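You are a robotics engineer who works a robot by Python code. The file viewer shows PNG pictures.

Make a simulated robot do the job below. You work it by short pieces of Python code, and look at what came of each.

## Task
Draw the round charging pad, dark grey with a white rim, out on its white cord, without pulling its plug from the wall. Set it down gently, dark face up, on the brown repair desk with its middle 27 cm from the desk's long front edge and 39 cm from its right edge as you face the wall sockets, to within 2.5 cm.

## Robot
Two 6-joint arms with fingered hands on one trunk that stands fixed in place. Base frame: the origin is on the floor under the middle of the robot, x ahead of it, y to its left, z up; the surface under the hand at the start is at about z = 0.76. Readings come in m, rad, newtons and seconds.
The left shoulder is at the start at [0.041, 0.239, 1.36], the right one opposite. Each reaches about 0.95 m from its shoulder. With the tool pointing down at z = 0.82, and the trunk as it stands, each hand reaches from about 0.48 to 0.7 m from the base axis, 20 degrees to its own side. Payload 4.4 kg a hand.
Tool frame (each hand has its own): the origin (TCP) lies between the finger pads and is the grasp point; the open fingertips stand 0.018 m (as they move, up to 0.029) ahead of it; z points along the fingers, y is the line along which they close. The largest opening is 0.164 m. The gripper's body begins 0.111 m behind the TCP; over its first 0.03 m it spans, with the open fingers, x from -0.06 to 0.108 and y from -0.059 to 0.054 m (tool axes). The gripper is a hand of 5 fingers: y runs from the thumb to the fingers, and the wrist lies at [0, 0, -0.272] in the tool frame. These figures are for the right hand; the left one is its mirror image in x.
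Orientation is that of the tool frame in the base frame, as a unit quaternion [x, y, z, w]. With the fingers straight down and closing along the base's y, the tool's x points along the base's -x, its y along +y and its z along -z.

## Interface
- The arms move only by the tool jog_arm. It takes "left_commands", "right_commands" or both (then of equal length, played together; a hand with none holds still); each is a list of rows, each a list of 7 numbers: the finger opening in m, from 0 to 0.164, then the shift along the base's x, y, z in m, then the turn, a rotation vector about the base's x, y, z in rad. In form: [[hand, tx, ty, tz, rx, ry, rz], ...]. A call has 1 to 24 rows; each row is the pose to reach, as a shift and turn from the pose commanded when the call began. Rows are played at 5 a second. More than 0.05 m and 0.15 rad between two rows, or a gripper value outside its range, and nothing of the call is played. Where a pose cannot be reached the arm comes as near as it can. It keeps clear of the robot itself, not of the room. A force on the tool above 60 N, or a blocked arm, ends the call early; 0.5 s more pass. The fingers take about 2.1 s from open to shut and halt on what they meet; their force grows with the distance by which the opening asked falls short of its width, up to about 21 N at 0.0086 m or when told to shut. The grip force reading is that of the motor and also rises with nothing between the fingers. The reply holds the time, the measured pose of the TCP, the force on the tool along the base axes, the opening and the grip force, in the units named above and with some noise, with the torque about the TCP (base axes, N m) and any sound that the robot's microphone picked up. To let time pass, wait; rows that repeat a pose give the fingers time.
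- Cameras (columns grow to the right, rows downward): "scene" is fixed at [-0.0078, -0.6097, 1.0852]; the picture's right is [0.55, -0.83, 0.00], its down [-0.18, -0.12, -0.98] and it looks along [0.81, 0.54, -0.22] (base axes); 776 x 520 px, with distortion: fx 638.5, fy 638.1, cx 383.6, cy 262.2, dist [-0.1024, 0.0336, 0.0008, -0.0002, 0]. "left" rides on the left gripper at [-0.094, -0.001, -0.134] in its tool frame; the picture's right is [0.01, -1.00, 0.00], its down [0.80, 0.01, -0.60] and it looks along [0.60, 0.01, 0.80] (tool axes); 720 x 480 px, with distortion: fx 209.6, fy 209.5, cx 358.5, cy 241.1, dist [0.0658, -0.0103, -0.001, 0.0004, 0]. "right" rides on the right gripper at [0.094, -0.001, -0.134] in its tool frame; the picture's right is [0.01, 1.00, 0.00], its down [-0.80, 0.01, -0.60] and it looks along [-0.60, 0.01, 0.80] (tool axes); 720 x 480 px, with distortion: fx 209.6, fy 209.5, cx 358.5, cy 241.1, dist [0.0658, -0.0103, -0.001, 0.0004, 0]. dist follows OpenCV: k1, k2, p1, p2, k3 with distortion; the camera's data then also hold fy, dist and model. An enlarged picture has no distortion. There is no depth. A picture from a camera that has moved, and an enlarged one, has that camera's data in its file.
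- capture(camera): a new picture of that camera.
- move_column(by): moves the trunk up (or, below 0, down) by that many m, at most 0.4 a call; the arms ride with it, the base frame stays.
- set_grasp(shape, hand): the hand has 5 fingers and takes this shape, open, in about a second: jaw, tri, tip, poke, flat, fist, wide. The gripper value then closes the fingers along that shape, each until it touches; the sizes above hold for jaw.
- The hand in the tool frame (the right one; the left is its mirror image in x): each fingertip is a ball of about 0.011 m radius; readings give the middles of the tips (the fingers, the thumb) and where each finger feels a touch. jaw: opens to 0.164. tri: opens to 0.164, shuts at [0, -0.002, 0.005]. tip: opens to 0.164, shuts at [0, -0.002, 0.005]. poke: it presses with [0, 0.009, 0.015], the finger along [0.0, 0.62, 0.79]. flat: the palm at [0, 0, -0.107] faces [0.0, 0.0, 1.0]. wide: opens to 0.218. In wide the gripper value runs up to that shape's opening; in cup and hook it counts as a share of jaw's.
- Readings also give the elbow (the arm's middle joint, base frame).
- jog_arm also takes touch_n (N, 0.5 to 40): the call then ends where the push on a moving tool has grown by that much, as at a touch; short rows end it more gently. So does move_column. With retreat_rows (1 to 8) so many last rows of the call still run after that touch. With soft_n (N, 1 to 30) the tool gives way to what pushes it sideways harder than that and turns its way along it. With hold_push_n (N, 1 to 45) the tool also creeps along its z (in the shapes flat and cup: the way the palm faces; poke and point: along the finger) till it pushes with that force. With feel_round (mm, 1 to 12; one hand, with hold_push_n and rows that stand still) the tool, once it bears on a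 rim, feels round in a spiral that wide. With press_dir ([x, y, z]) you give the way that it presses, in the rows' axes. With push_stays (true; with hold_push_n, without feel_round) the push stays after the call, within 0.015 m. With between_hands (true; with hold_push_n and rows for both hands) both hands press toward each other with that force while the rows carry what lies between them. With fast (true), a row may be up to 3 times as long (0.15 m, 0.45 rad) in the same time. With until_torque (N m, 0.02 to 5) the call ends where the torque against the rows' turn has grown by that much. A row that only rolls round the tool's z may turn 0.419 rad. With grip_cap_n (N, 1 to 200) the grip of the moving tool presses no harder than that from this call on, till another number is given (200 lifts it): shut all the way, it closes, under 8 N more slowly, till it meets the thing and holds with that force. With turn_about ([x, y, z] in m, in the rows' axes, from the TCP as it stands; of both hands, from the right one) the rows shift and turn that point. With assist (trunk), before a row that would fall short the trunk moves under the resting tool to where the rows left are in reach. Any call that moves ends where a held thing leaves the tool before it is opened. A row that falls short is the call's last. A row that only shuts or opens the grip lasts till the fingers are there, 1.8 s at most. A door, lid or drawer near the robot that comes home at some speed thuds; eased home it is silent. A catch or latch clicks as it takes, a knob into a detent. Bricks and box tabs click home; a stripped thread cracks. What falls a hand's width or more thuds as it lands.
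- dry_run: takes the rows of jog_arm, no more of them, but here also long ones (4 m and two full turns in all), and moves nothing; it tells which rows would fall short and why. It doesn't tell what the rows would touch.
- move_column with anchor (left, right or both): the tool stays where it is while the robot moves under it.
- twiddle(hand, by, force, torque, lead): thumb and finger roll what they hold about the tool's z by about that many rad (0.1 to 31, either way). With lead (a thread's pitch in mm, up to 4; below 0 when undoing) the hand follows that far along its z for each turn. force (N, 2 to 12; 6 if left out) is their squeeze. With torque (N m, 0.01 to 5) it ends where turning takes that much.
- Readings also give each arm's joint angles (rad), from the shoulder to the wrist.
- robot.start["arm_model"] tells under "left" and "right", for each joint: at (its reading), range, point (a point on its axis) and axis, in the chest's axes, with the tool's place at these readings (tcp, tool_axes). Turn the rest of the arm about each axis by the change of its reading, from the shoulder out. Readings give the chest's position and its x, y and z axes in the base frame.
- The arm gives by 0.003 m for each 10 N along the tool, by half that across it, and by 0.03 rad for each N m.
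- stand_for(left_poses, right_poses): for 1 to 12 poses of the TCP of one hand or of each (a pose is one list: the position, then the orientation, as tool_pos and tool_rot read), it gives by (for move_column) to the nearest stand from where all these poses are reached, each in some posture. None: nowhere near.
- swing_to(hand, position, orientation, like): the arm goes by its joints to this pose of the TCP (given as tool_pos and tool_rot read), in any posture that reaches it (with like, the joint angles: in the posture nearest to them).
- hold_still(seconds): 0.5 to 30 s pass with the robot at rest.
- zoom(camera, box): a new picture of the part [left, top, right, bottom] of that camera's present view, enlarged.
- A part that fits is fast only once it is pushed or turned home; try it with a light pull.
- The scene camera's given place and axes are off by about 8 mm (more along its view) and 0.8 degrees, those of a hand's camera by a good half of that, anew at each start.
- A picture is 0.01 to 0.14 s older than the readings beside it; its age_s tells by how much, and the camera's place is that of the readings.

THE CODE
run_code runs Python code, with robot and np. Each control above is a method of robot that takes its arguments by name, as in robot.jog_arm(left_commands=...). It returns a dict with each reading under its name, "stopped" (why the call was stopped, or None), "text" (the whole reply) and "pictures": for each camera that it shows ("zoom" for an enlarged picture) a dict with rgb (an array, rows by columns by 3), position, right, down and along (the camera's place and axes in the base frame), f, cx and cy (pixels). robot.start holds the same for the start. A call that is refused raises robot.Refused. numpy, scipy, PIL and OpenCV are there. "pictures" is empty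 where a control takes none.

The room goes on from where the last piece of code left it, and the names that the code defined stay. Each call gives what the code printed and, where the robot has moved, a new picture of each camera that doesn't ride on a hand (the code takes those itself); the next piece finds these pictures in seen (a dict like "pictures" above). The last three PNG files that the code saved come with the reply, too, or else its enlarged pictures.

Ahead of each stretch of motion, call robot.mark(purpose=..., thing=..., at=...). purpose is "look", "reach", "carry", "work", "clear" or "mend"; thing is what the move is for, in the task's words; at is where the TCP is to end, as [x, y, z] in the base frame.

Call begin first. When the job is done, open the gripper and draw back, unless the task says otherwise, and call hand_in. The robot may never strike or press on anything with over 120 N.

Request:
begin()

```text
The code runs in /workdir/runs/start0.
time_s: 0.0
left_tool_pos: [0.6374, -0.0379, 0.9542]
left_tool_rot: [-0.002, 1.0, 0.001, 0.0]
left_ft_force: [0.3, 0.4, 0.8]
left_wrist_torque: [-0.02, 0.04, -0.01]
left_width: 0.1639
left_gripper_force: 0.1
left_shape: jaw
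left_fingertips: [[-0.0426, 0.0927, 0.006], [-0.0133, 0.0931, 0.0064], [0.0139, 0.0925, 0.0059], [0.0424, 0.0927, 0.006], [0.0, -0.0967, 0.0027]]
left_joint angles: [1.129, -0.195, 0.0, 0.695, 0.063, -1.73, 2.032]
left_elbow: [0.3332, 0.1091, 1.2091]
right_tool_pos: [0.4834, -0.4741, 1.018]
right_tool_rot: [0.0, 1.0, 0.002, 0.001]
right_ft_force: [-0.3, 0.3, 1.0]
right_wrist_torque: [-0.02, -0.02, 0.02]
right_width: 0.1638
right_gripper_force: 0.1
right_shape: jaw
right_fingertips: [[0.0424, 0.0923, 0.0072], [0.0142, 0.0923, 0.0064], [-0.014, 0.0927, 0.0069], [-0.0427, 0.0928, 0.0068], [-0.0003, -0.096, 0.0037]]
right_joint angles: [0.415, 0.916, 0.0, 1.672, 0.977, -2.012, -1.353]
right_elbow: [0.1727, -0.5136, 1.1659]
trunk travel left (down, up): [-0.6, 0.142]
chest position: [0.0103, -0.0047, 1.3477]
chest axes: [[0.9999, -0.0002, -0.0113], [0.0002, 1.0, 0.0036], [0.0113, -0.0036, 0.9999]]
at 0 s; pictures: scene
```

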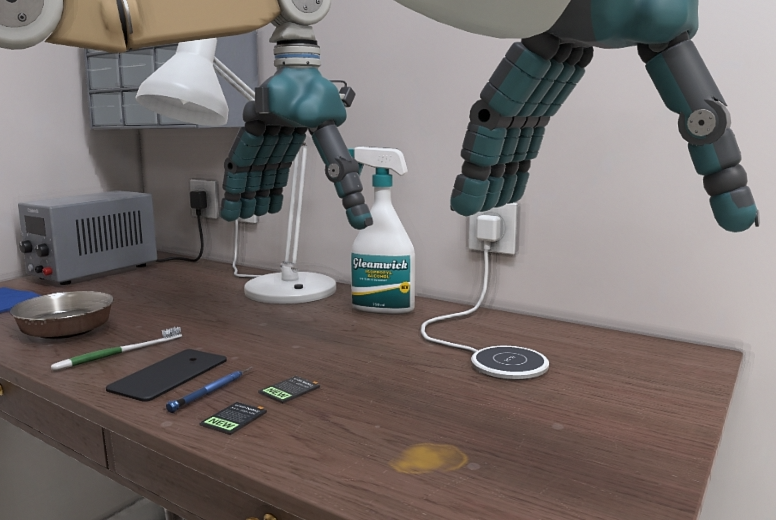

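```python
from PIL import Image
import pickle
print(robot.start.keys())
P={}
for c in ['scene','left','right']:
    r=robot.capture(camera=c)
    p=r['pictures'][c]
    P[c]=p
    print(c,{k:v for k,v in p.items() if k!='rgb'})
    im=Image.fromarray(p['rgb']); im=im.resize((im.width*2,im.height*2),Image.LANCZOS); im.save(f'{c}0.png')
print(robot.start['arm_model'])
```

```text
dict_keys(['stopped', 'text', 'time_s', 'left_tool_pos', 'left_tool_rot', 'left_ft_force', 'left_wrist_torque', 'left_width', 'left_gripper_force', 'left_shape', 'left_fingertips', 'left_joint angles', 'left_elbow', 'right_tool_pos', 'right_tool_rot', 'right_ft_force', 'right_wrist_torque', 'right_width', 'right_gripper_force', 'right_shape', 'right_fingertips', 'right_joint angles', 'right_elbow', 'trunk travel left (down, up)', 'chest position', 'chest axes', 'pictures', 'arm_model'])
scene {'position': array([-0.0078, -0.6097,  1.0852]), 'right': array([ 0.5526, -0.8335,  0.    ]), 'down': array([-0.1838, -0.1218, -0.9754]), 'along': array([ 0.8129,  0.539 , -0.2205]), 'f': 638.5, 'cx': 383.6, 'cy': 262.2, 'fy': 638.1, 'dist': array([-0.1024,  0.0336,  0.0008, -0.0002,  0.    ]), 'model': 'radial', 'age_s': 0.089}
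left {'position': array([ 0.7309, -0.038 ,  1.0865]), 'right': array([-0.0071, -1.    , -0.0029]), 'down': array([-0.7994,  0.0039,  0.6008]), 'along': array([-0.6008,  0.0066, -0.7994]), 'f': 209.6, 'cx': 358.5, 'cy': 241.1, 'fy': 209.5, 'dist': array([ 0.0658, -0.0103, -0.001 ,  0.0004,  0.    ]), 'model': 'radial', 'age_s': 0.068}
right {'position': array([ 0.3891, -0.4751,  1.1521]), 'right': array([-0.0116,  0.9999,  0.0036]), 'down': array([0.7989, 0.0071, 0.6015]), 'along': array([ 0.6014,  0.01  , -0.7989]), 'f': 209.6, 'cx': 358.5, 'cy': 241.1, 'fy': 209.5, 'dist': array([ 0.0658, -0.0103, -0.001 ,  0.0004,  0.    ]), 'model': 'radial', 'age_s': 0.066}
{'left': {'at': [1.12905, -0.19583, 0.0, 0.69499, 0.06353, -1.73014, 2.03226], 'range': [[-1.15192, 2.96706], [-0.40143, 2.56563], [0.0, 0.0], [0.03491, 2.51327], [-2.86234, 2.86234], [-2.00713, 2.00713], [-3.00197, 3.00197]], 'point': [[0.0107, 0.1753, 0.0005], [0.0299, 0.2437, 0.012], [0.1146, 0.2071, -0.0403], [0.3252, 0.1135, -0.1356], [0.4233, 0.0676, -0.1474], [0.6193, -0.0288, -0.1082], [0.6203, -0.0291, -0.1632]], 'axis': [[0.002, -0.9564, -0.2921], [0.4215, -0.2641, 0.8675], [0.0, 0.0, 0.0], [-0.4297, -0.9006, -0.0653], [-0.8833, 0.4343, -0.1768], [-0.4408, -0.8976, -0.0028], [-0.0177, 0.0056, 0.9998]], 'slides': [False, False, False, False, False, False, False], 'tcp': [0.6241, -0.0303, -0.3801], 'tool_axes': [[-0.9998, -0.005, -0.0176], [-0.0049, 1.0, -0.0057], [0.0177, -0.0056, -0.9998]]}, 'right': {'at': [0.41574, 0.917, 0.0, 1.67255, 0.97704, -2.01167, -1.35211], 'range': [[-1.15192, 2.96706], [-0.40143, 2.56563], [0.0, 0.0], [0.03491, 2.51327], [-2.86234, 2.86234], [-2.00713, 2.00713], [-3.00197, 3.00197]], 'point': [[0.0107, -0.1656, 0.0017], [0.0193, -0.237, 0.0038], [0.0546, -0.3192, -0.0532], [0.1652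, -0.5074, -0.174], [0.2695, -0.51, -0.1428], [0.4634, -0.4659, -0.0443], [0.4646, -0.4661, -0.0992]], 'axis': [[-0.0021, -0.9543, 0.299], [-0.9122, -0.1207, -0.3917], [0.0, 0.0, 0.0], [-0.2388, -0.6201, 0.7473], [0.8736, 0.1988, 0.4441], [0.2178, -0.976, 0.0083], [0.0206, -0.0039, -0.9998]], 'slides': [False, False, False, False, False, False, False], 'tcp': [0.469, -0.467, -0.3162], 'tool_axes': [[-0.9998, -0.0009, -0.0206], [-0.0009, 1.0, -0.004], [0.0206, -0.0039, -0.9998]]}}
at 0 s; pictures: scene0.png, left0.png, right0.png
```

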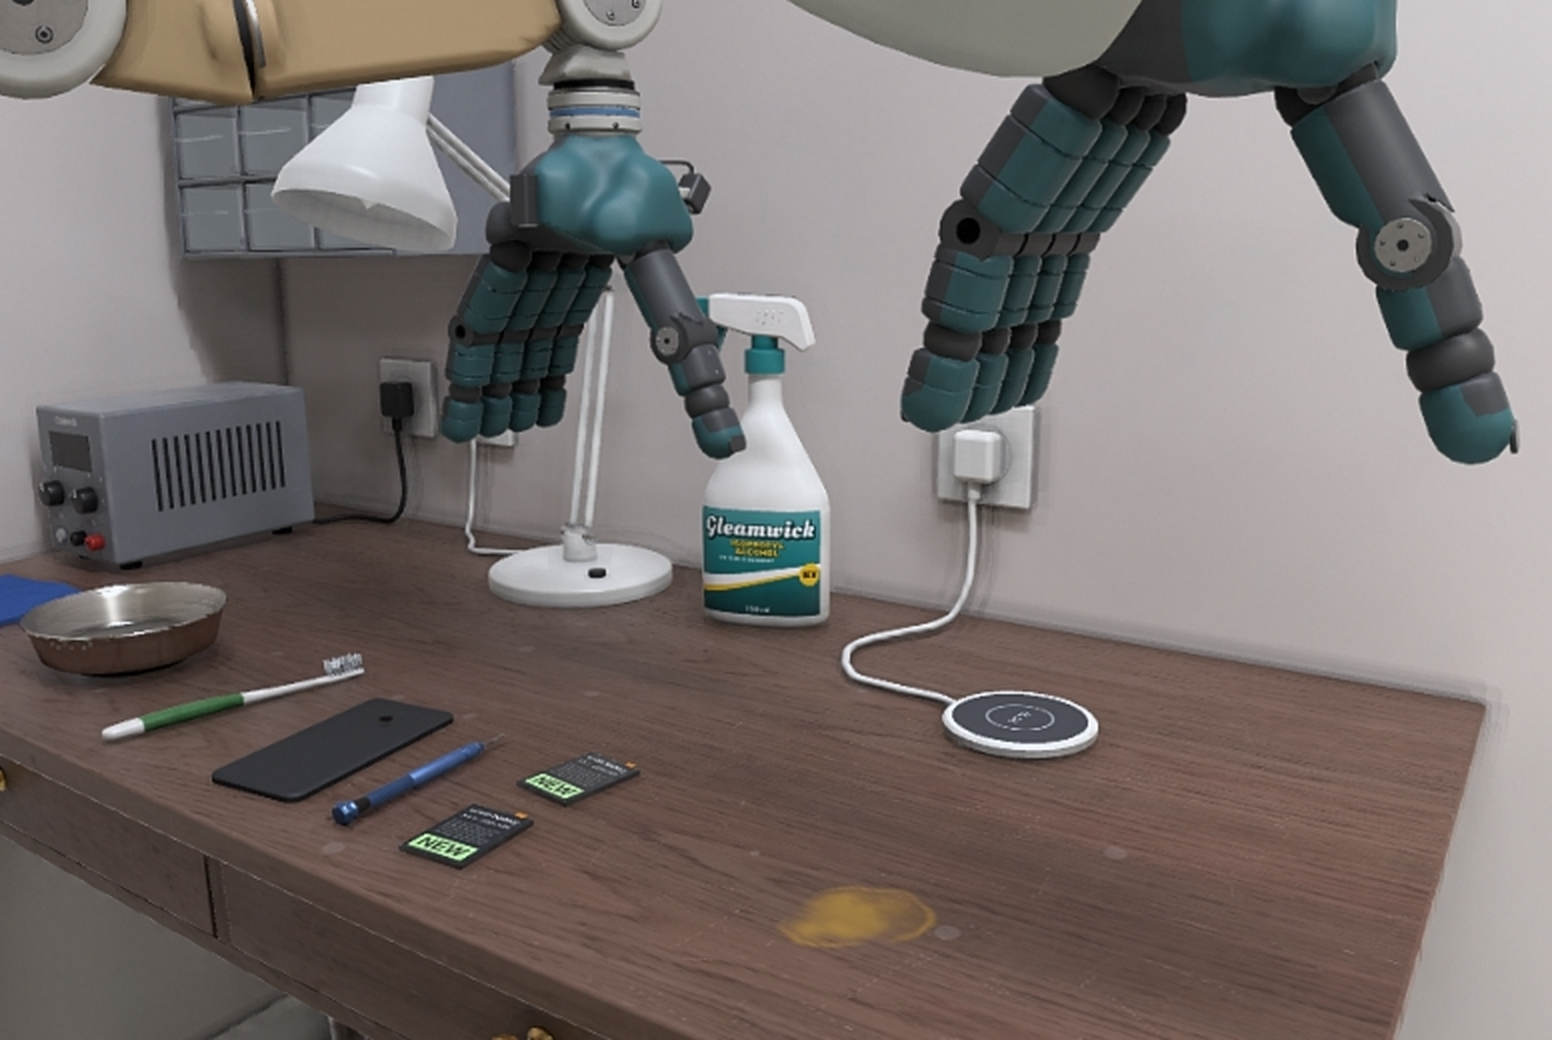

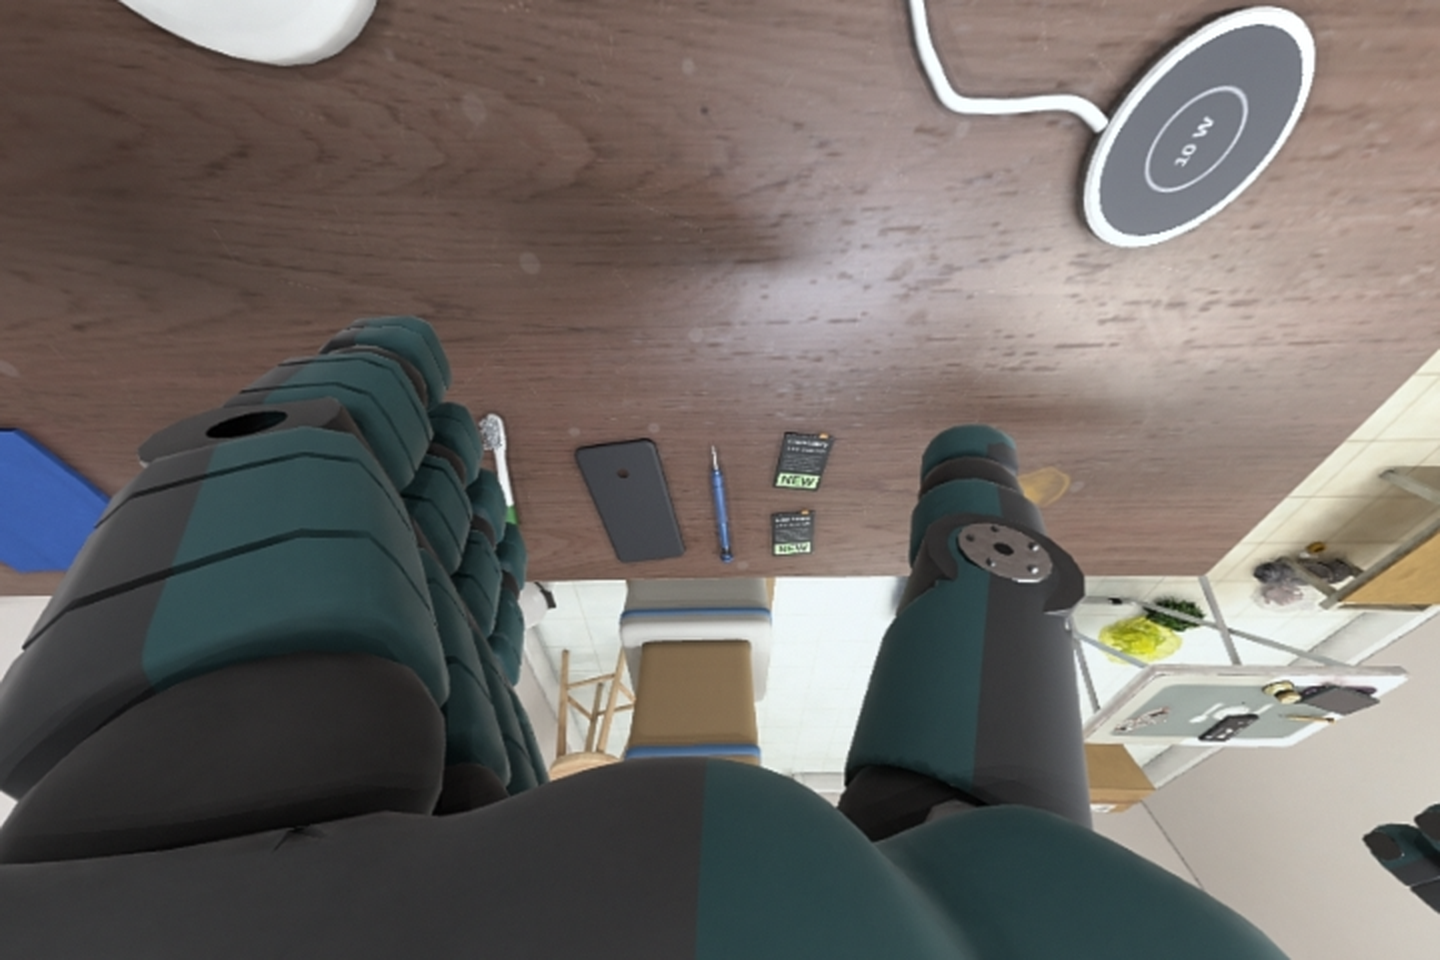

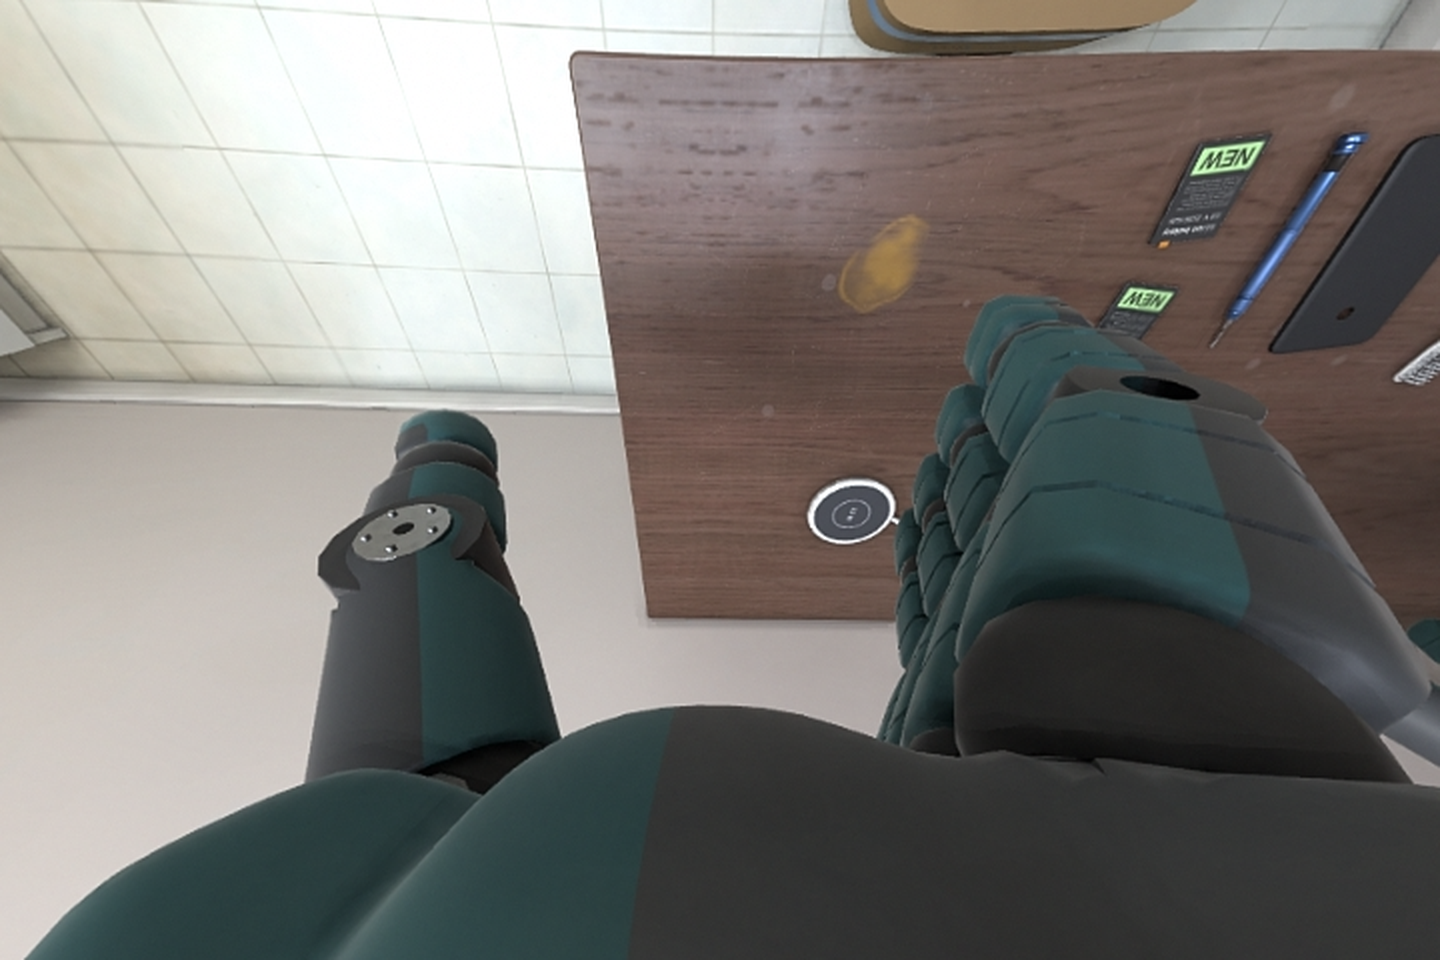

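```python
import cv2
from scipy.spatial.transform import Rotation as Rot
np.set_printoptions(precision=4,suppress=True)
def K(p): return np.array([[p['f'],0,p['cx']],[0,p.get('fy',p['f']),p['cy']],[0,0,1.]])
def D(p): 
    d=p.get('dist',None)
    return np.zeros(5) if d is None else np.array(d,float)
def Rm(p): return np.array([p['right'],p['down'],p['along']]).T
def ray(p,uv):
    uv=np.array(uv,float).reshape(-1,1,2)
    n=cv2.undistortPointsIter(uv,K(p),D(p),None,None,(3,100,1e-10)).reshape(-1,2)
    d=np.c_[n,np.ones(len(n))]@Rm(p).T
    return d/np.linalg.norm(d,axis=1)[:,None]
def onz(p,uv,z):
    d=ray(p,uv); o=np.array(p['position'])
    return o+d*((z-o[2])/d[:,2])[:,None]
def proj(p,X):
    X=np.array(X,float).reshape(-1,3)
    c=(X-p['position'])@Rm(p)
    return cv2.projectPoints(c,np.zeros(3),np.zeros(3),K(p),D(p))[0].reshape(-1,2)
def tri(obs):
    A=np.zeros((3,3));b=np.zeros(3)
    for p,uv in obs:
        d=ray(p,uv)[0];M=np.eye(3)-np.outer(d,d);A+=M;b+=M@p['position']
    X=np.linalg.solve(A,b)
    return X,[np.round(proj(p,X)[0]-uv,1) for p,uv in obs]
Z={}
for n,c,b in [('a','scene',[400,180,580,400]),('b','left',[430,0,690,160]),('c','right',[385,220,475,290])]:
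    r=robot.zoom(camera=c,box=b); Z[n]=r['pictures']['zoom']; print({k:v for k,v in Z[n].items() if k!='rgb'},Z[n]['rgb'].shape)
    Image.fromarray(Z[n]['rgb']).save(f'z{n}.png')
```

```text
{'position': array([-0.0078, -0.6097,  1.0852]), 'right': array([ 0.5526, -0.8335,  0.    ]), 'down': array([-0.1838, -0.1218, -0.9754]), 'along': array([ 0.8129,  0.539 , -0.2205]), 'f': 1487.3, 'cx': 136.8, 'cy': 193.7, 'age_s': 0.089} (519, 776, 3)
{'position': array([ 0.7309, -0.038 ,  1.0865]), 'right': array([-0.0071, -1.    , -0.0029]), 'down': array([-0.7994,  0.0039,  0.6008]), 'along': array([-0.6008,  0.0066, -0.7994]), 'f': 641.3, 'cx': -204.5, 'cy': 696.0, 'age_s': 0.068} (482, 720, 3)
{'position': array([ 0.3891, -0.4751,  1.1521]), 'right': array([-0.0116,  0.9999,  0.0036]), 'down': array([0.7989, 0.0071, 0.6015]), 'along': array([ 0.6014,  0.01  , -0.7989]), 'f': 1446.8, 'cx': -125.6, 'cy': 145.4, 'age_s': 0.066} (482, 720, 3)
at 0 s; pictures: za.png, zb.png, zc.png
```

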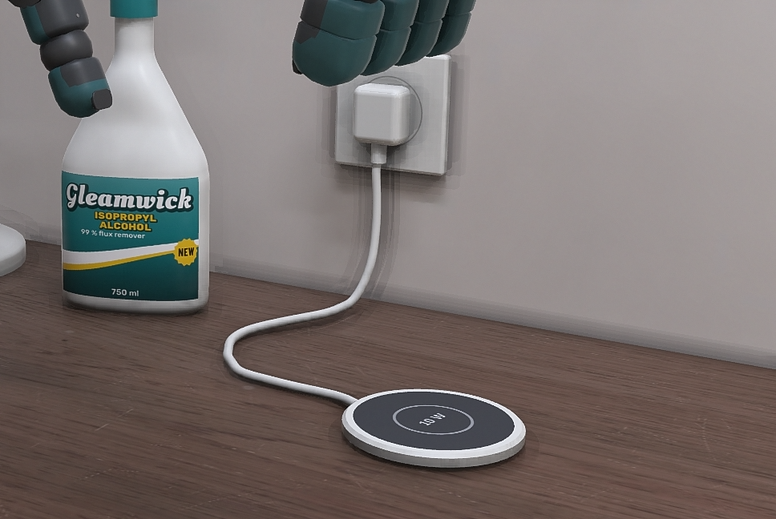

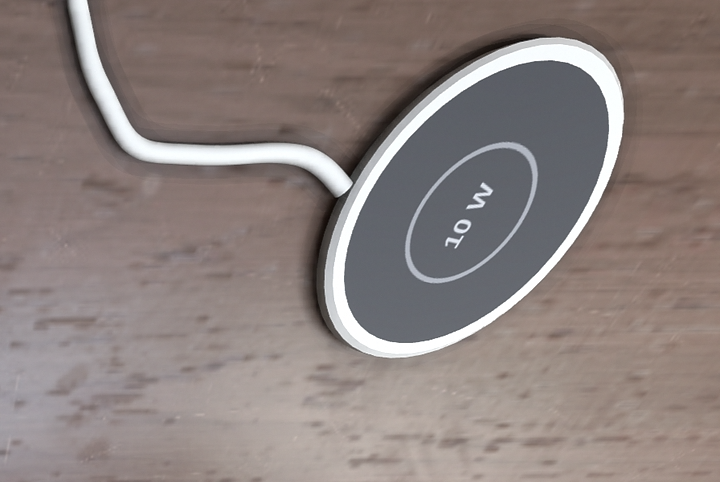

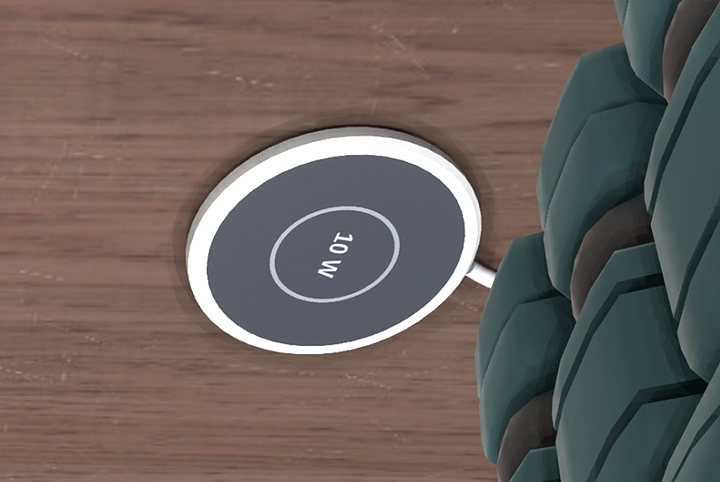

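```python
X,res=tri([(Z['a'],(433,420)),(Z['b'],(470,215)),(Z['c'],(335,255))]);print(X,res)
for pr in [('a','b'),('a','c'),('b','c')]:
    uv={'a':(433,420),'b':(470,215),'c':(335,255)}
    print(pr,tri([(Z[k],uv[k]) for k in pr]))
S,L,R=P['scene'],P['left'],P['right']
h=lambda *a:np.array(a)/2-0.25
print('back right corner',tri([(S,h(1487,703)),(R,h(647,617))]))
print('front right corner',tri([(L,h(1207,576)),(R,h(570,52))]))
for z in (0.75,0.76):
  print(z)
  print('R front',onz(R,[h(590,51),h(800,57),h(1000,57),h(1200,55),h(1430,50)],z))
  print('R right',onz(R,[h(571,70),h(597,260),h(620,410),h(646,610)],z))
  print('L front',onz(L,[h(10,596),h(560,580),h(850,577),h(1190,576)],z))
  print('L right',onz(L,[h(1215,568),h(1300,483),h(1435,352)],z))
  print('S right',onz(S,[h(1484,708),h(1440,880),h(1392,1035)],z))
for n,c,b in [('d','right',[260,5,380,85]),('e','left',[540,220,690,320]),('f','right',[280,260,380,330])]:
    r=robot.zoom(camera=c,box=b); Z[n]=r['pictures']['zoom']
    Image.fromarray(Z[n]['rgb']).save(f'z{n}.png')
```

```text
[ 0.7295 -0.3091  0.7718] [array([-15.2,  12.9]), array([21.6, -2.7]), array([-5. , 16.2])]
('a', 'b') (array([ 0.7328, -0.3092,  0.7736]), [array([-12.6,   8. ]), array([ 31.3, -13.4])])
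('a', 'c') (array([ 0.7061, -0.3219,  0.7909]), [array([-8.8, -1.9]), array([-14.6,   2. ])])
('b', 'c') (array([ 0.7282, -0.3062,  0.7653]), [array([-1.9,  1.4]), array([-0.7,  1.4])])
back right corner (array([ 0.917 , -0.5748,  0.7811]), [array([-4. ,  1.4]), array([-1.7,  1. ])])
front right corner (array([ 0.3436, -0.573 ,  0.7518]), [array([-2.4,  1. ]), array([-1.4,  3.8])])
0.75
R front [[ 0.3391 -0.5577  0.75  ]
 [ 0.3398 -0.4198  0.75  ]
 [ 0.3411 -0.2891  0.75  ]
 [ 0.3429 -0.1619  0.75  ]
 [ 0.342  -0.0184  0.75  ]]
R right [[ 0.348  -0.572   0.75  ]
 [ 0.4577 -0.5745  0.75  ]
 [ 0.5966 -0.5741  0.75  ]
 [ 0.9386 -0.5774  0.75  ]]
L front [[ 0.3198  0.7681  0.75  ]
 [ 0.3324  0.1552  0.75  ]
 [ 0.3362 -0.1924  0.75  ]
 [ 0.3443 -0.5618  0.75  ]]
L right [[ 0.3578 -0.5784  0.75  ]
 [ 0.4742 -0.5742  0.75  ]
 [ 0.5969 -0.5732  0.75  ]]
S right [[ 1.0084 -0.575   0.75  ]
 [ 0.7021 -0.5764  0.75  ]
 [ 0.5377 -0.5748  0.75  ]]
0.76
R front [[ 0.3404 -0.5557  0.76  ]
 [ 0.341  -0.4212  0.76  ]
 [ 0.3423 -0.2937  0.76  ]
 [ 0.3441 -0.1697  0.76  ]
 [ 0.3431 -0.0297  0.76  ]]
R right [[ 0.349  -0.5696  0.76  ]
 [ 0.456  -0.572   0.76  ]
 [ 0.5915 -0.5717  0.76  ]
 [ 0.9249 -0.5749  0.76  ]]
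L front [[ 0.332   0.7442  0.76  ]
 [ 0.3443  0.1494  0.76  ]
 [ 0.348  -0.1878  0.76  ]
 [ 0.3558 -0.5463  0.76  ]]
L right [[ 0.3689 -0.5624  0.76  ]
 [ 0.4818 -0.5582  0.76  ]
 [ 0.6009 -0.5573  0.76  ]]
S right [[ 0.9781 -0.576   0.76  ]
 [ 0.6809 -0.5774  0.76  ]
 [ 0.5214 -0.5758  0.76  ]]
at 0 s; pictures: zd.png, ze.png, zf.png
```

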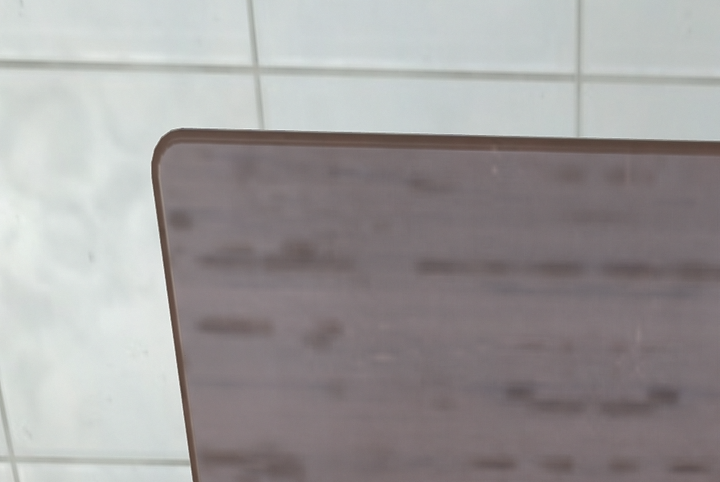

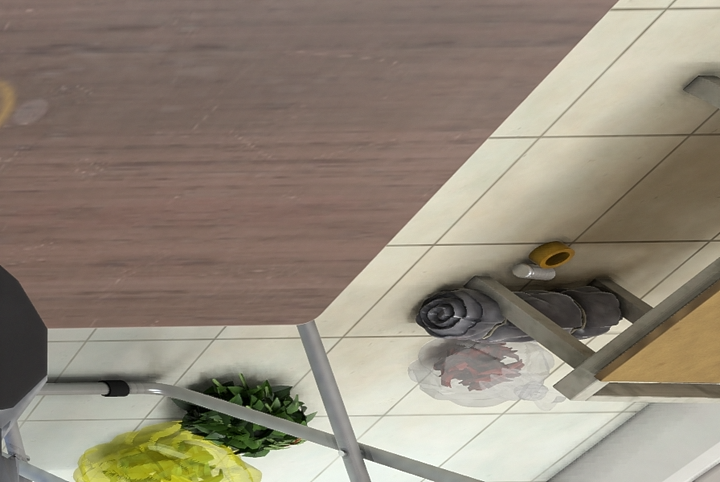

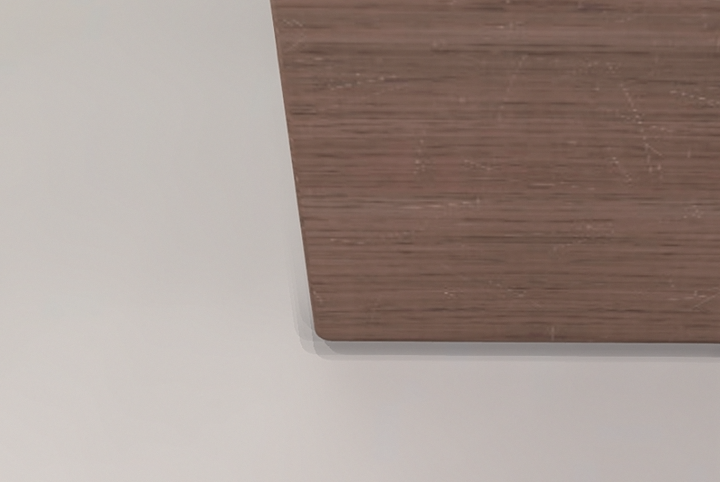

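```python
for n,c,b in [('g','scene',[90,320,350,450]),('h','left',[280,195,430,295]),('i','right',[540,50,720,200])]:
    r=robot.zoom(camera=c,box=b); Z[n]=r['pictures']['zoom']
    Image.fromarray(Z[n]['rgb']).save(f'z{n}.png')
```

```text
at 0 s; pictures: zg.png, zh.png, zi.png
```

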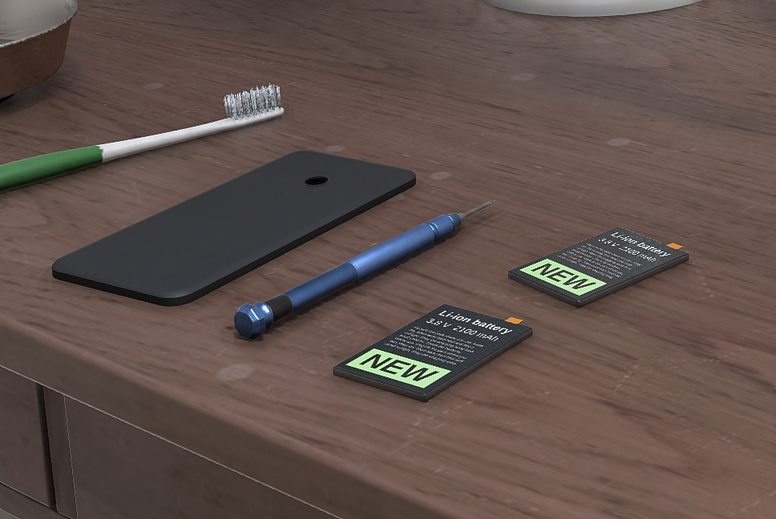

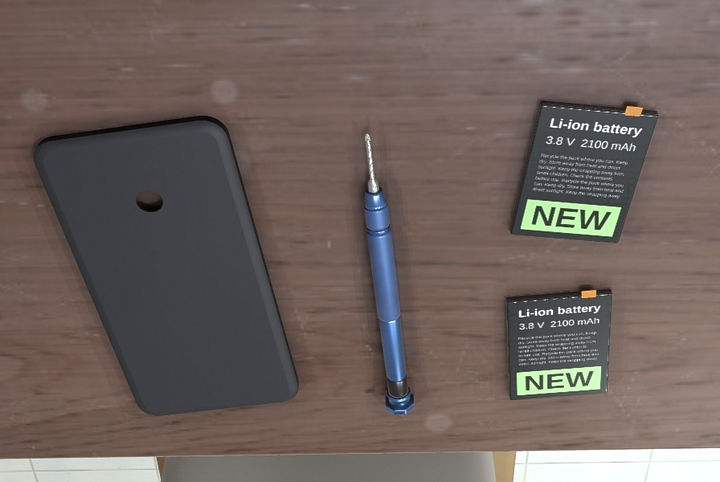

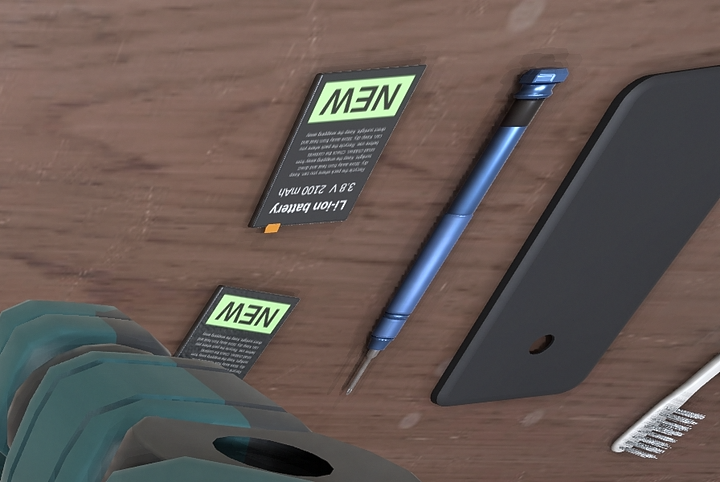

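```python
from scipy.optimize import least_squares
# (camera key, picture, uv); height above desk
pts={
 'pad':(None,[('S',Z['a'],(433,420)),('L',Z['b'],(470,215)),('R',Z['c'],(335,255))]),
 'tab1':(0.004,[('S',Z['g'],(514,321)),('L',Z['h'],(588.5,294)),('R',Z['i'],(272,228.5))]),
 'tab2':(0.004,[('S',Z['g'],(675,246)),('L',Z['h'],(634,111))]),
 'tip':(None,[('S',Z['g'],(494,201)),('L',Z['h'],(367,133)),('R',Z['i'],(348,394))]),
 'hole':(None,[('S',Z['g'],(316,181)),('L',Z['h'],(149,202)),('R',Z['i'],(542,344))]),
 'sp1':(0,[('S',Z['g'],(235,373)),('L',Z['h'],(438,423)),('R',Z['i'],(527,13))]),
 'sp2':(0,[('S',Z['g'],(439,176)),('L',Z['h'],(224,91)),('R',Z['i'],(411,420))]),
 'sp3':(0,[('S',Z['g'],(335,149)),('L',Z['h'],(34,100)),('R',Z['i'],(532,418))]),
 'sp4':(0,[('S',S,h(946,933)),('L',Z['e'],(30,112)),('R',R,h(828,282))]),
 'sp5':(0,[('S',S,h(1115,852)),('R',R,h(768,410))]),
 'fr':(-0.002,[('L',Z['e'],(310,324)),('R',Z['d'],(153,128))]),
 'br':(-0.001,[('S',S,h(1487,703)),('R',Z['f'],(316,341))]),
}
def corr(p,c):
    q=dict(p); Rr=Rot.from_rotvec(c[3:])
    q['position']=np.array(p['position'])+c[:3]
    for k in ('right','down','along'): q[k]=Rr.apply(p[k])
    return q
names=list(pts)
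x0=np.r_[np.zeros(18),0.755,np.concatenate([tri([(p,uv) for _,p,uv in pts[n][1]])[0] for n in names])]
def f(x):
    C={'S':x[:6],'L':x[6:12],'R':x[12:18]};r=[]
    r+=list(C['S'][:3]/0.006)+list(C['S'][3:]/0.009)
    for k in 'LR': r+=list(C[k][:3]/0.003)+list(C[k][3:]/0.006)
    for i,n in enumerate(names):
        Xp=x[19+3*i:22+3*i]
        if pts[n][0] is not None: r.append((Xp[2]-x[18]-pts[n][0])/0.001)
        for k,p,uv in pts[n][1]:
            sig=(1.5 if p['f']>640 else 0.7)*(3 if n in('fr','br') else 1)
            r+=list((proj(corr(p,C[k]),Xp)[0]-uv)/sig)
    return np.array(r)
sol=least_squares(f,x0);x=sol.x
print(sol.cost,x[:18].reshape(3,6),'desk',x[18])
cov=np.linalg.inv(sol.jac.T@sol.jac);print('sd desk',cov[18,18]**.5)
for i,n in enumerate(names):print(n,x[19+3*i:22+3*i],np.sqrt(np.diag(cov)[19+3*i:22+3*i]))
C={'S':x[:6],'L':x[6:12],'R':x[12:18]};zd=x[18]
Sc,Lc,Rc=corr(S,C['S']),corr(L,C['L']),corr(R,C['R'])
z=zd-0.002
print('R front',onz(Rc,[h(590,51),h(800,57),h(1000,57),h(1200,55),h(1430,50)],z))
print('R right',onz(Rc,[h(571,70),h(597,260),h(620,410),h(646,610)],z))
print('L front',onz(Lc,[h(10,596),h(560,580),h(850,577),h(1190,576)],z))
print('L right',onz(Lc,[h(1215,568),h(1300,483),h(1435,352)],z))
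print('S right',onz(Sc,[h(1484,708),h(1440,880),h(1392,1035)],z))
zp=x[21]
print('pad rim',onz(corr(Z['c'],C['R']),[(188,268),(478,225),(360,136),(310,354)],zp))
print('pad rim',onz(corr(Z['a'],C['S']),[(342,418),(526,430),(420,389),(445,458)],zp-0.001))
cord=onz(corr(Z['a'],C['S']),[(356,402),(335,395),(300,388),(260,378),(236,367),(228,350),(236,336),(270,324),(320,314),(350,303)],zd+0.003);print(cord)
print(onz(corr(Z['b'],C['L']),[(345,188),(310,158),(280,153),(200,154),(145,150),(120,128),(92,70),(77,0)],zd+0.003))
print('bottle',onz(corr(Z['a'],C['S']),[(64,304),(130,312),(185,316),(208,305)],zd))
```

```text
7.733452232565739 [[-0.009   0.0027 -0.0029  0.0043  0.0062  0.0045]
 [-0.0015 -0.0008  0.0003 -0.008  -0.0005 -0.0055]
 [ 0.0038  0.0001  0.0004  0.0018 -0.0007  0.0042]] desk 0.7622021741524111
sd desk 0.0032724039985539176
pad [ 0.726  -0.3065  0.7718] [0.0028 0.0024 0.0032]
tab1 [ 0.4496 -0.1258  0.766 ] [0.0025 0.0025 0.0032]
tab2 [ 0.5379 -0.1324  0.766 ] [0.0025 0.0025 0.0032]
tip [ 0.5303 -0.0342  0.767 ] [0.0025 0.0028 0.0033]
hole [0.5015 0.0504 0.7679] [0.0027 0.0032 0.0033]
sp1 [ 0.3678 -0.0649  0.7625] [0.0026 0.0027 0.0033]
sp2 [0.5463 0.0178 0.7624] [0.0026 0.003  0.0033]
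sp3 [0.5439 0.0875 0.7623] [0.0027 0.0034 0.0034]
sp4 [ 0.4742 -0.3768  0.7617] [0.0024 0.0023 0.0032]
sp5 [ 0.5932 -0.4175  0.7626] [0.0031 0.0025 0.0034]
fr [ 0.3451 -0.5684  0.7602] [0.0028 0.0031 0.0035]
br [ 0.9507 -0.5702  0.7612] [0.0066 0.0037 0.0034]
R front [[ 0.3447 -0.5551  0.7602]
 [ 0.3448 -0.4206  0.7602]
 [ 0.3455 -0.2929  0.7602]
 [ 0.3468 -0.1686  0.7602]
 [ 0.3452 -0.0281  0.7602]]
R right [[ 0.3535 -0.5689  0.7602]
 [ 0.4604 -0.5709  0.7602]
 [ 0.596  -0.5701  0.7602]
 [ 0.9299 -0.572   0.7602]]
L front [[ 0.3424  0.7282  0.7602]
 [ 0.3458  0.1473  0.7602]
 [ 0.3445 -0.1896  0.7602]
 [ 0.347  -0.5538  0.7602]]
L right [[ 0.36   -0.5705  0.7602]
 [ 0.4744 -0.5669  0.7602]
 [ 0.595  -0.5668  0.7602]]
S right [[ 0.94   -0.5685  0.7602]
 [ 0.6547 -0.571   0.7602]
 [ 0.5003 -0.57    0.7602]]
pad rim [[ 0.7327 -0.3569  0.7718]
 [ 0.7118 -0.2597  0.7718]
 [ 0.6741 -0.3088  0.7718]
 [ 0.7748 -0.3054  0.7718]]
pad rim [[ 0.7027 -0.2619  0.7708]
 [ 0.7414 -0.3549  0.7708]
 [ 0.7698 -0.2802  0.7708]
 [ 0.6806 -0.3326  0.7708]]
[[ 0.7432 -0.2513  0.7652]
 [ 0.747  -0.2357  0.7652]
 [ 0.7463 -0.2125  0.7652]
 [ 0.7486 -0.1835  0.7652]
 [ 0.7581 -0.1609  0.7652]
 [ 0.7839 -0.1399  0.7652]
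 [ 0.8118 -0.1298  0.7652]
 [ 0.847  -0.1364  0.7652]
 [ 0.8859 -0.155   0.7652]
 [ 0.921  -0.1613  0.7652]]
[[ 0.735  -0.2573  0.7652]
 [ 0.7443 -0.2392  0.7652]
 [ 0.746  -0.2269  0.7652]
 [ 0.7461 -0.1962  0.7652]
 [ 0.7475 -0.1746  0.7652]
 [ 0.754  -0.1632  0.7652]
 [ 0.7699 -0.1484  0.7652]
 [ 0.7875 -0.1386  0.7652]]
bottle [[ 0.816   0.0172  0.7622]
 [ 0.8258 -0.0342  0.7622]
 [ 0.8389 -0.0724  0.7622]
 [ 0.8702 -0.0725  0.7622]]
at 0 s; pictures: none, as the robot has not moved
```

```python
R0=Rot.from_quat([0,1,0,0])
def ori(thf,tilt=0):
    return Rot.from_euler('z',np.radians(thf-90))*R0*Rot.from_euler('x',tilt)
pad=np.array([0.726,-0.3065]);tgt=np.array([0.615,-0.180])
for a,b in [(5,-60),(155,90)]:
    ps=[[*pad,0.79,*ori(a).as_quat()],[*pad,0.85,*ori(a).as_quat()],[*tgt,0.79,*ori(b).as_quat()],[*tgt,0.88,*ori(b).as_quat()]]
    print(a,b,robot.stand_for(right_poses=[list(map(float,p)) for p in ps])['text'])
    print(a,b,'L',robot.stand_for(left_poses=[list(map(float,p)) for p in ps])['text'])
st=robot.start
for a in (5,155):
    d=np.r_[pad,0.79]-st['right_tool_pos']; rv=(ori(a)*Rot.from_quat(st['right_tool_rot']).inv()).as_rotvec()
    rows=[[0.13,*(d*s),*(rv*s)] for s in np.linspace(0.1,1,10)]
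    print(robot.dry_run(right_commands=[list(map(float,r)) for r in rows])['text'])
# cord on wall side
Za=corr(Z['a'],C['S'])
def onx(p,uv,xx):
    d=ray(p,uv); o=np.array(p['position'])
    return o+d*((xx-o[0])/d[:,0])[:,None]
print(onx(Za,[(378,120),(378,164),(376,220),(370,265),(358,295)],0.925))
print('wall base',onz(Za,[(230,276),(450,318),(770,368)],zd))
```

```text
5 -60 by: None
5 -60 L by: None
155 90 by: None
155 90 L by: None
right hand would fall short: row 8, 9, 10 (row 8: the arm is stretched; short by 0.008 m and 0.035 rad; the last pose is in reach with the trunk moved by -0.2 m; with assist the robot looks for a place from which the rows are in reach)
right fingertips at the last pose, as now bent (base frame): [[0.812, -0.255, 0.785], [0.815, -0.283, 0.785], [0.818, -0.311, 0.785], [0.82, -0.34, 0.785], [0.628, -0.314, 0.788]]
right hand would fall short: row 8, 9, 10 (row 8: the arm is stretched; short by 0.008 m and 0.017 rad; the last pose is in reach with the trunk moved by -0.2 m; with assist the robot looks for a place from which the rows are in reach)
right fingertips at the last pose, as now bent (base frame): [[0.621, -0.305, 0.785], [0.633, -0.279, 0.785], [0.645, -0.254, 0.785], [0.657, -0.227, 0.785], [0.811, -0.346, 0.788]]
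[[ 0.925  -0.1771  0.8999]
 [ 0.925  -0.1781  0.8687]
 [ 0.925  -0.1779  0.8282]
 [ 0.925  -0.1743  0.7946]
 [ 0.925  -0.1655  0.7709]]
wall base [[ 0.9444 -0.0477  0.7622]
 [ 0.9351 -0.2319  0.7622]
 [ 0.9458 -0.4415  0.7622]]
at 0 s; pictures: scene
```

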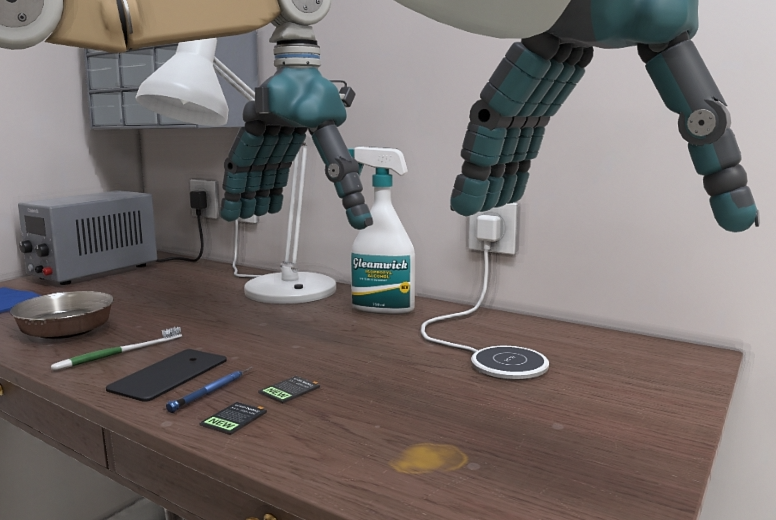

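```python
def sf(ps,hand='right'):
    r=robot.stand_for(**{hand+'_poses':[list(map(float,p)) for p in ps]}); return r['text']
for nm,xy,ths in [('pad',pad,(5,155)),('tgt',tgt,(-60,90))]:
    for th in ths:
        for z in (0.79,0.81,0.83,0.85,0.88):
            print(nm,th,z,sf([[*xy,z,*ori(th).as_quat()]]))
for z in (0.79,0.81,0.83):
    print(z,sf([[*pad,0.79,*ori(5).as_quat()],[*pad,z,*ori(5).as_quat()],[*tgt,0.79,*ori(-60).as_quat()],[*tgt,z,*ori(-60).as_quat()]]))
```

```text
pad 5 0.79 by: None
pad 5 0.81 by: None
pad 5 0.83 by: None
pad 5 0.85 by: None
pad 5 0.88 by: None
pad 155 0.79 by: None
pad 155 0.81 by: None
pad 155 0.83 by: None
pad 155 0.85 by: None
pad 155 0.88 by: None
tgt -60 0.79 by: -0.1
tgt -60 0.81 by: -0.1
tgt -60 0.83 by: -0.1
tgt -60 0.85 by: -0.1
tgt -60 0.88 by: 0.0
tgt 90 0.79 by: -0.1
tgt 90 0.81 by: -0.1
tgt 90 0.83 by: -0.1
tgt 90 0.85 by: -0.1
tgt 90 0.88 by: 0.0
0.79 by: None
0.81 by: None
0.83 by: None
at 0 s; pictures: scene
```

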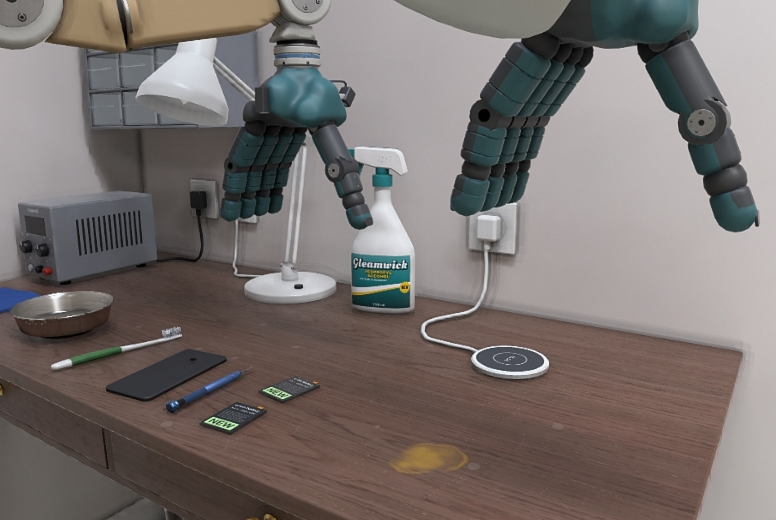

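```python
for xx in (0.66,0.68,0.70,0.71,0.72):
    print(xx,sf([[xx,-0.3065,0.79,*ori(5).as_quat()]]))
for t in (0.03,0.06,0.1,0.15,0.2,0.3):
    q=(Rot.from_rotvec([0,-t,0])*ori(5)).as_quat()
    print('lean',t,sf([[*pad,0.79,*q]]))
AM=st['arm_model']
def fk(hand,q):
    m=AM[hand];T=np.eye(4)
    for i in range(7):
        a=np.array(m['axis'][i]);
        if np.linalg.norm(a)<.1: continue
        Rr=Rot.from_rotvec(a/np.linalg.norm(a)*(q[i]-m['at'][i])).as_matrix();p=np.array(m['point'][i])
        Ti=np.eye(4);Ti[:3,:3]=Rr;Ti[:3,3]=p-Rr@p;T=T@Ti
    return T[:3,:3]@m['tcp']+T[:3,3],T[:3,:3]@np.array(m['tool_axes']).T
def ik(hand,pos,rot,dz,q0=None,cp=None,ca=None):
    cp=np.array(st['chest position'])+[0,0,dz] if cp is None else np.array(cp);ca=np.array(st['chest axes'] if ca is None else ca).T
    m=AM[hand];idx=[0,1,3,4,5,6];rg=np.array(m['range'])[idx]
    q0=np.array(m['at'] if q0 is None else q0)
    def g(v):
        q=np.zeros(7);q[idx]=v;p,Rr=fk(hand,q)
        return np.r_[cp+ca@p-pos,0.3*(Rot.from_matrix(ca@Rr)*rot.inv()).as_rotvec()]
    s=least_squares(g,np.clip(q0[idx],rg[:,0]+1e-3,rg[:,1]-1e-3),bounds=(rg[:,0],rg[:,1]))
    return s.x,np.linalg.norm(s.fun[:3]),np.linalg.norm(s.fun[3:])/0.3
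for dz in (-0.1,-0.15,-0.2,-0.25,-0.3):
    print(dz,ik('right',np.r_[pad,0.79],ori(5),dz),ik('right',np.r_[tgt,0.79],ori(-60),dz))
```

```text
0.66 by: -0.2
0.68 by: -0.2
0.7 by: None
0.71 by: None
0.72 by: None
lean 0.03 by: None
lean 0.06 by: None
lean 0.1 by: -0.3
lean 0.15 by: -0.3
lean 0.2 by: -0.3
lean 0.3 by: -0.3
-0.1 (array([ 1.1861,  0.3078,  0.1764,  0.3076, -1.3137, -0.1571]), np.float64(0.01967880597973682), np.float64(0.05592505311579923)) (array([ 0.763 ,  0.0839,  1.0922,  0.1446, -1.8151,  1.233 ]), np.float64(3.584047720279249e-14), np.float64(3.471762897553097e-13))
-0.15 (array([ 1.2521,  0.3301,  0.1764,  0.3111, -1.4034, -0.1582]), np.float64(0.012246771151400288), np.float64(0.03579133176938769)) (array([ 0.798 ,  0.1027,  1.1828,  0.1704, -1.9386,  1.2521]), np.float64(4.2712467247588235e-14), np.float64(2.9230658893156327e-13))
-0.2 (array([ 1.3187,  0.3524,  0.1764,  0.3128, -1.4887, -0.1593]), np.float64(0.006985689865500007), np.float64(0.02079844101692509)) (array([ 0.8604,  0.1294,  1.2002,  0.2116, -2.0071,  1.2713]), np.float64(0.011234087046462803), np.float64(0.010018592318782911))
-0.25 (array([ 1.3859,  0.3747,  0.1764,  0.3128, -1.5689, -0.1602]), np.float64(0.00377287215143417), np.float64(0.011352744782691748)) (array([ 0.967 ,  0.1649,  1.1037,  0.2673, -2.0071,  1.2806]), np.float64(0.03803014935738806), np.float64(0.025678651378462095))
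-0.3 (array([ 1.4535,  0.3967,  0.1763,  0.3111, -1.6436, -0.1611]), np.float64(0.0025413596283309393), np.float64(0.007678098658119869)) (array([ 1.139 ,  0.1974,  0.8953,  0.3095, -2.0071,  1.2726]), np.float64(0.060144613137907164), np.float64(0.03294003023533208))
at 0 s; pictures: scene
```

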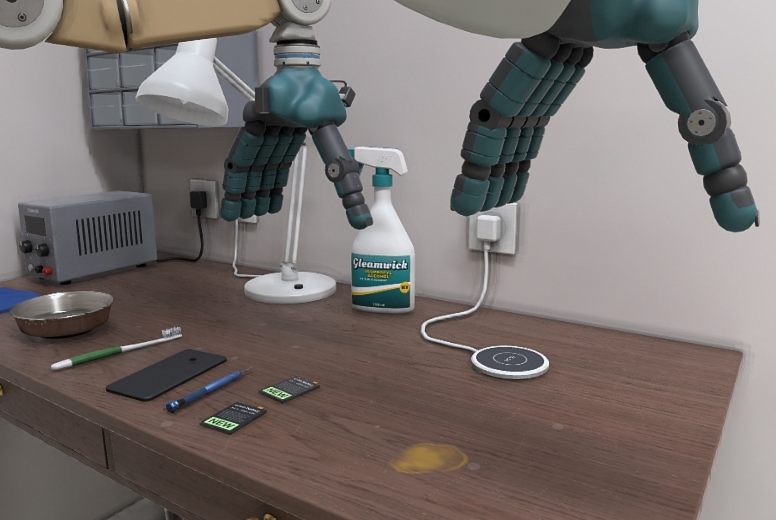

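```python
def dr(pos,rot,hand='right',s0=None):
    s0=s0 or st
    d=np.array(pos)-s0[hand+'_tool_pos']; rv=(rot*Rot.from_quat(s0[hand+'_tool_rot']).inv()).as_rotvec()
    rows=[[0.13,*(d*s),*(rv*s)] for s in np.linspace(0.25,1,4)]
    return robot.dry_run(**{hand+'_commands':[list(map(float,r)) for r in rows]})['text'].split('\n')[0]
for xx in (0.62,0.64,0.66,0.68,0.69,0.70,0.71,0.72,0.73,0.74,0.75,0.77):
    print(xx,dr([xx,-0.3065,0.79],ori(5))[:230])
    print('    model',[round(ik('right',np.r_[xx,-0.3065,0.79],ori(5),dz)[1],4) for dz in (0,-0.1,-0.2,-0.3)])
```

```text
0.62 every row is in reach
    model [np.float64(0.0), np.float64(0.0), np.float64(0.0), np.float64(0.0486)]
0.64 every row is in reach
    model [np.float64(0.0), np.float64(0.0), np.float64(0.0), np.float64(0.0326)]
0.66 right hand would fall short: row 4 (row 4: the arm is stretched; short by 0.005 m and 0.017 rad; the last pose is in reach with the trunk moved by -0.15 m; with assist the robot looks for a place from which the rows are in reach)
    model [np.float64(0.0051), np.float64(0.0), np.float64(0.0), np.float64(0.0151)]
0.68 right hand would fall short: row 4 (row 4: joint 3 at its end (1 is at the shoulder); short by 0.03 m and 0.122 rad; the last pose is in reach with the trunk moved by -0.1 m; with assist the robot looks for a place from which the 
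    model [np.float64(0.016), np.float64(0.0), np.float64(0.0), np.float64(0.0)]
0.69 right hand would fall short: row 4 (row 4: the arm is stretched; short by 0.043 m and 0.175 rad; the last pose is in reach with the trunk moved by -0.1 m; with assist the robot looks for a place from which the rows are in reach)
    model [np.float64(0.0215), np.float64(0.0), np.float64(0.0), np.float64(0.0)]
0.7 right hand would fall short: row 4 (row 4: the arm is stretched; short by 0.053 m and 0.209 rad; the last pose is in reach with the trunk moved by -0.15 m; with assist the robot looks for a place from which the rows are in reach)
    model [np.float64(0.0271), np.float64(0.0054), np.float64(0.0), np.float64(0.0)]
0.71 right hand would fall short: row 4 (row 4: the arm is stretched; short by 0.065 m and 0.262 rad; the last pose is in reach with the trunk moved by -0.15 m; with assist the robot looks for a place from which the rows are in reach)
    model [np.float64(0.0327), np.float64(0.0108), np.float64(0.0), np.float64(0.0)]
0.72 right hand would fall short: row 4 (row 4: the arm is stretched; short by 0.076 m and 0.297 rad; the last pose is in reach with the trunk moved by -0.2 m; with assist the robot looks for a place from which the rows are in reach)
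    model [np.float64(0.0384), np.float64(0.0163), np.float64(0.0037), np.float64(0.0)]
0.73 right hand would fall short: row 4 (row 4: the arm is stretched; short by 0.088 m and 0.349 rad; the last pose is in reach with the trunk moved by -0.2 m; with assist the robot looks for a place from which the rows are in reach)
    model [np.float64(0.0442), np.float64(0.0219), np.float64(0.0092), np.float64(0.0047)]
0.74 right hand would fall short: row 3, 4 (row 3: the arm is stretched; short by 0.003 m and 0.017 rad; the last pose is in reach with the trunk moved by -0.25 m; with assist the robot looks for a place from which the rows are in reac
    model [np.float64(0.05), np.float64(0.0275), np.float64(0.0147), np.float64(0.0102)]
0.75 right hand would fall short: row 3, 4 (row 3: the arm is stretched; short by 0.012 m and 0.035 rad; the last pose is in reach with the trunk moved by -0.3 m; with assist the robot looks for a place from which the rows are in reach
    model [np.float64(0.0558), np.float64(0.0331), np.float64(0.0202), np.float64(0.0157)]
0.77 right hand would fall short: row 3, 4 (row 3: the arm is stretched; short by 0.029 m and 0.105 rad; the last pose is in reach with the trunk moved by -0.4 m; with assist the robot looks for a place from which the rows are in reach
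    model [np.float64(0.0676), np.float64(0.0446), np.float64(0.0313), np.float64(0.0266)]
at 0 s; pictures: scene
```

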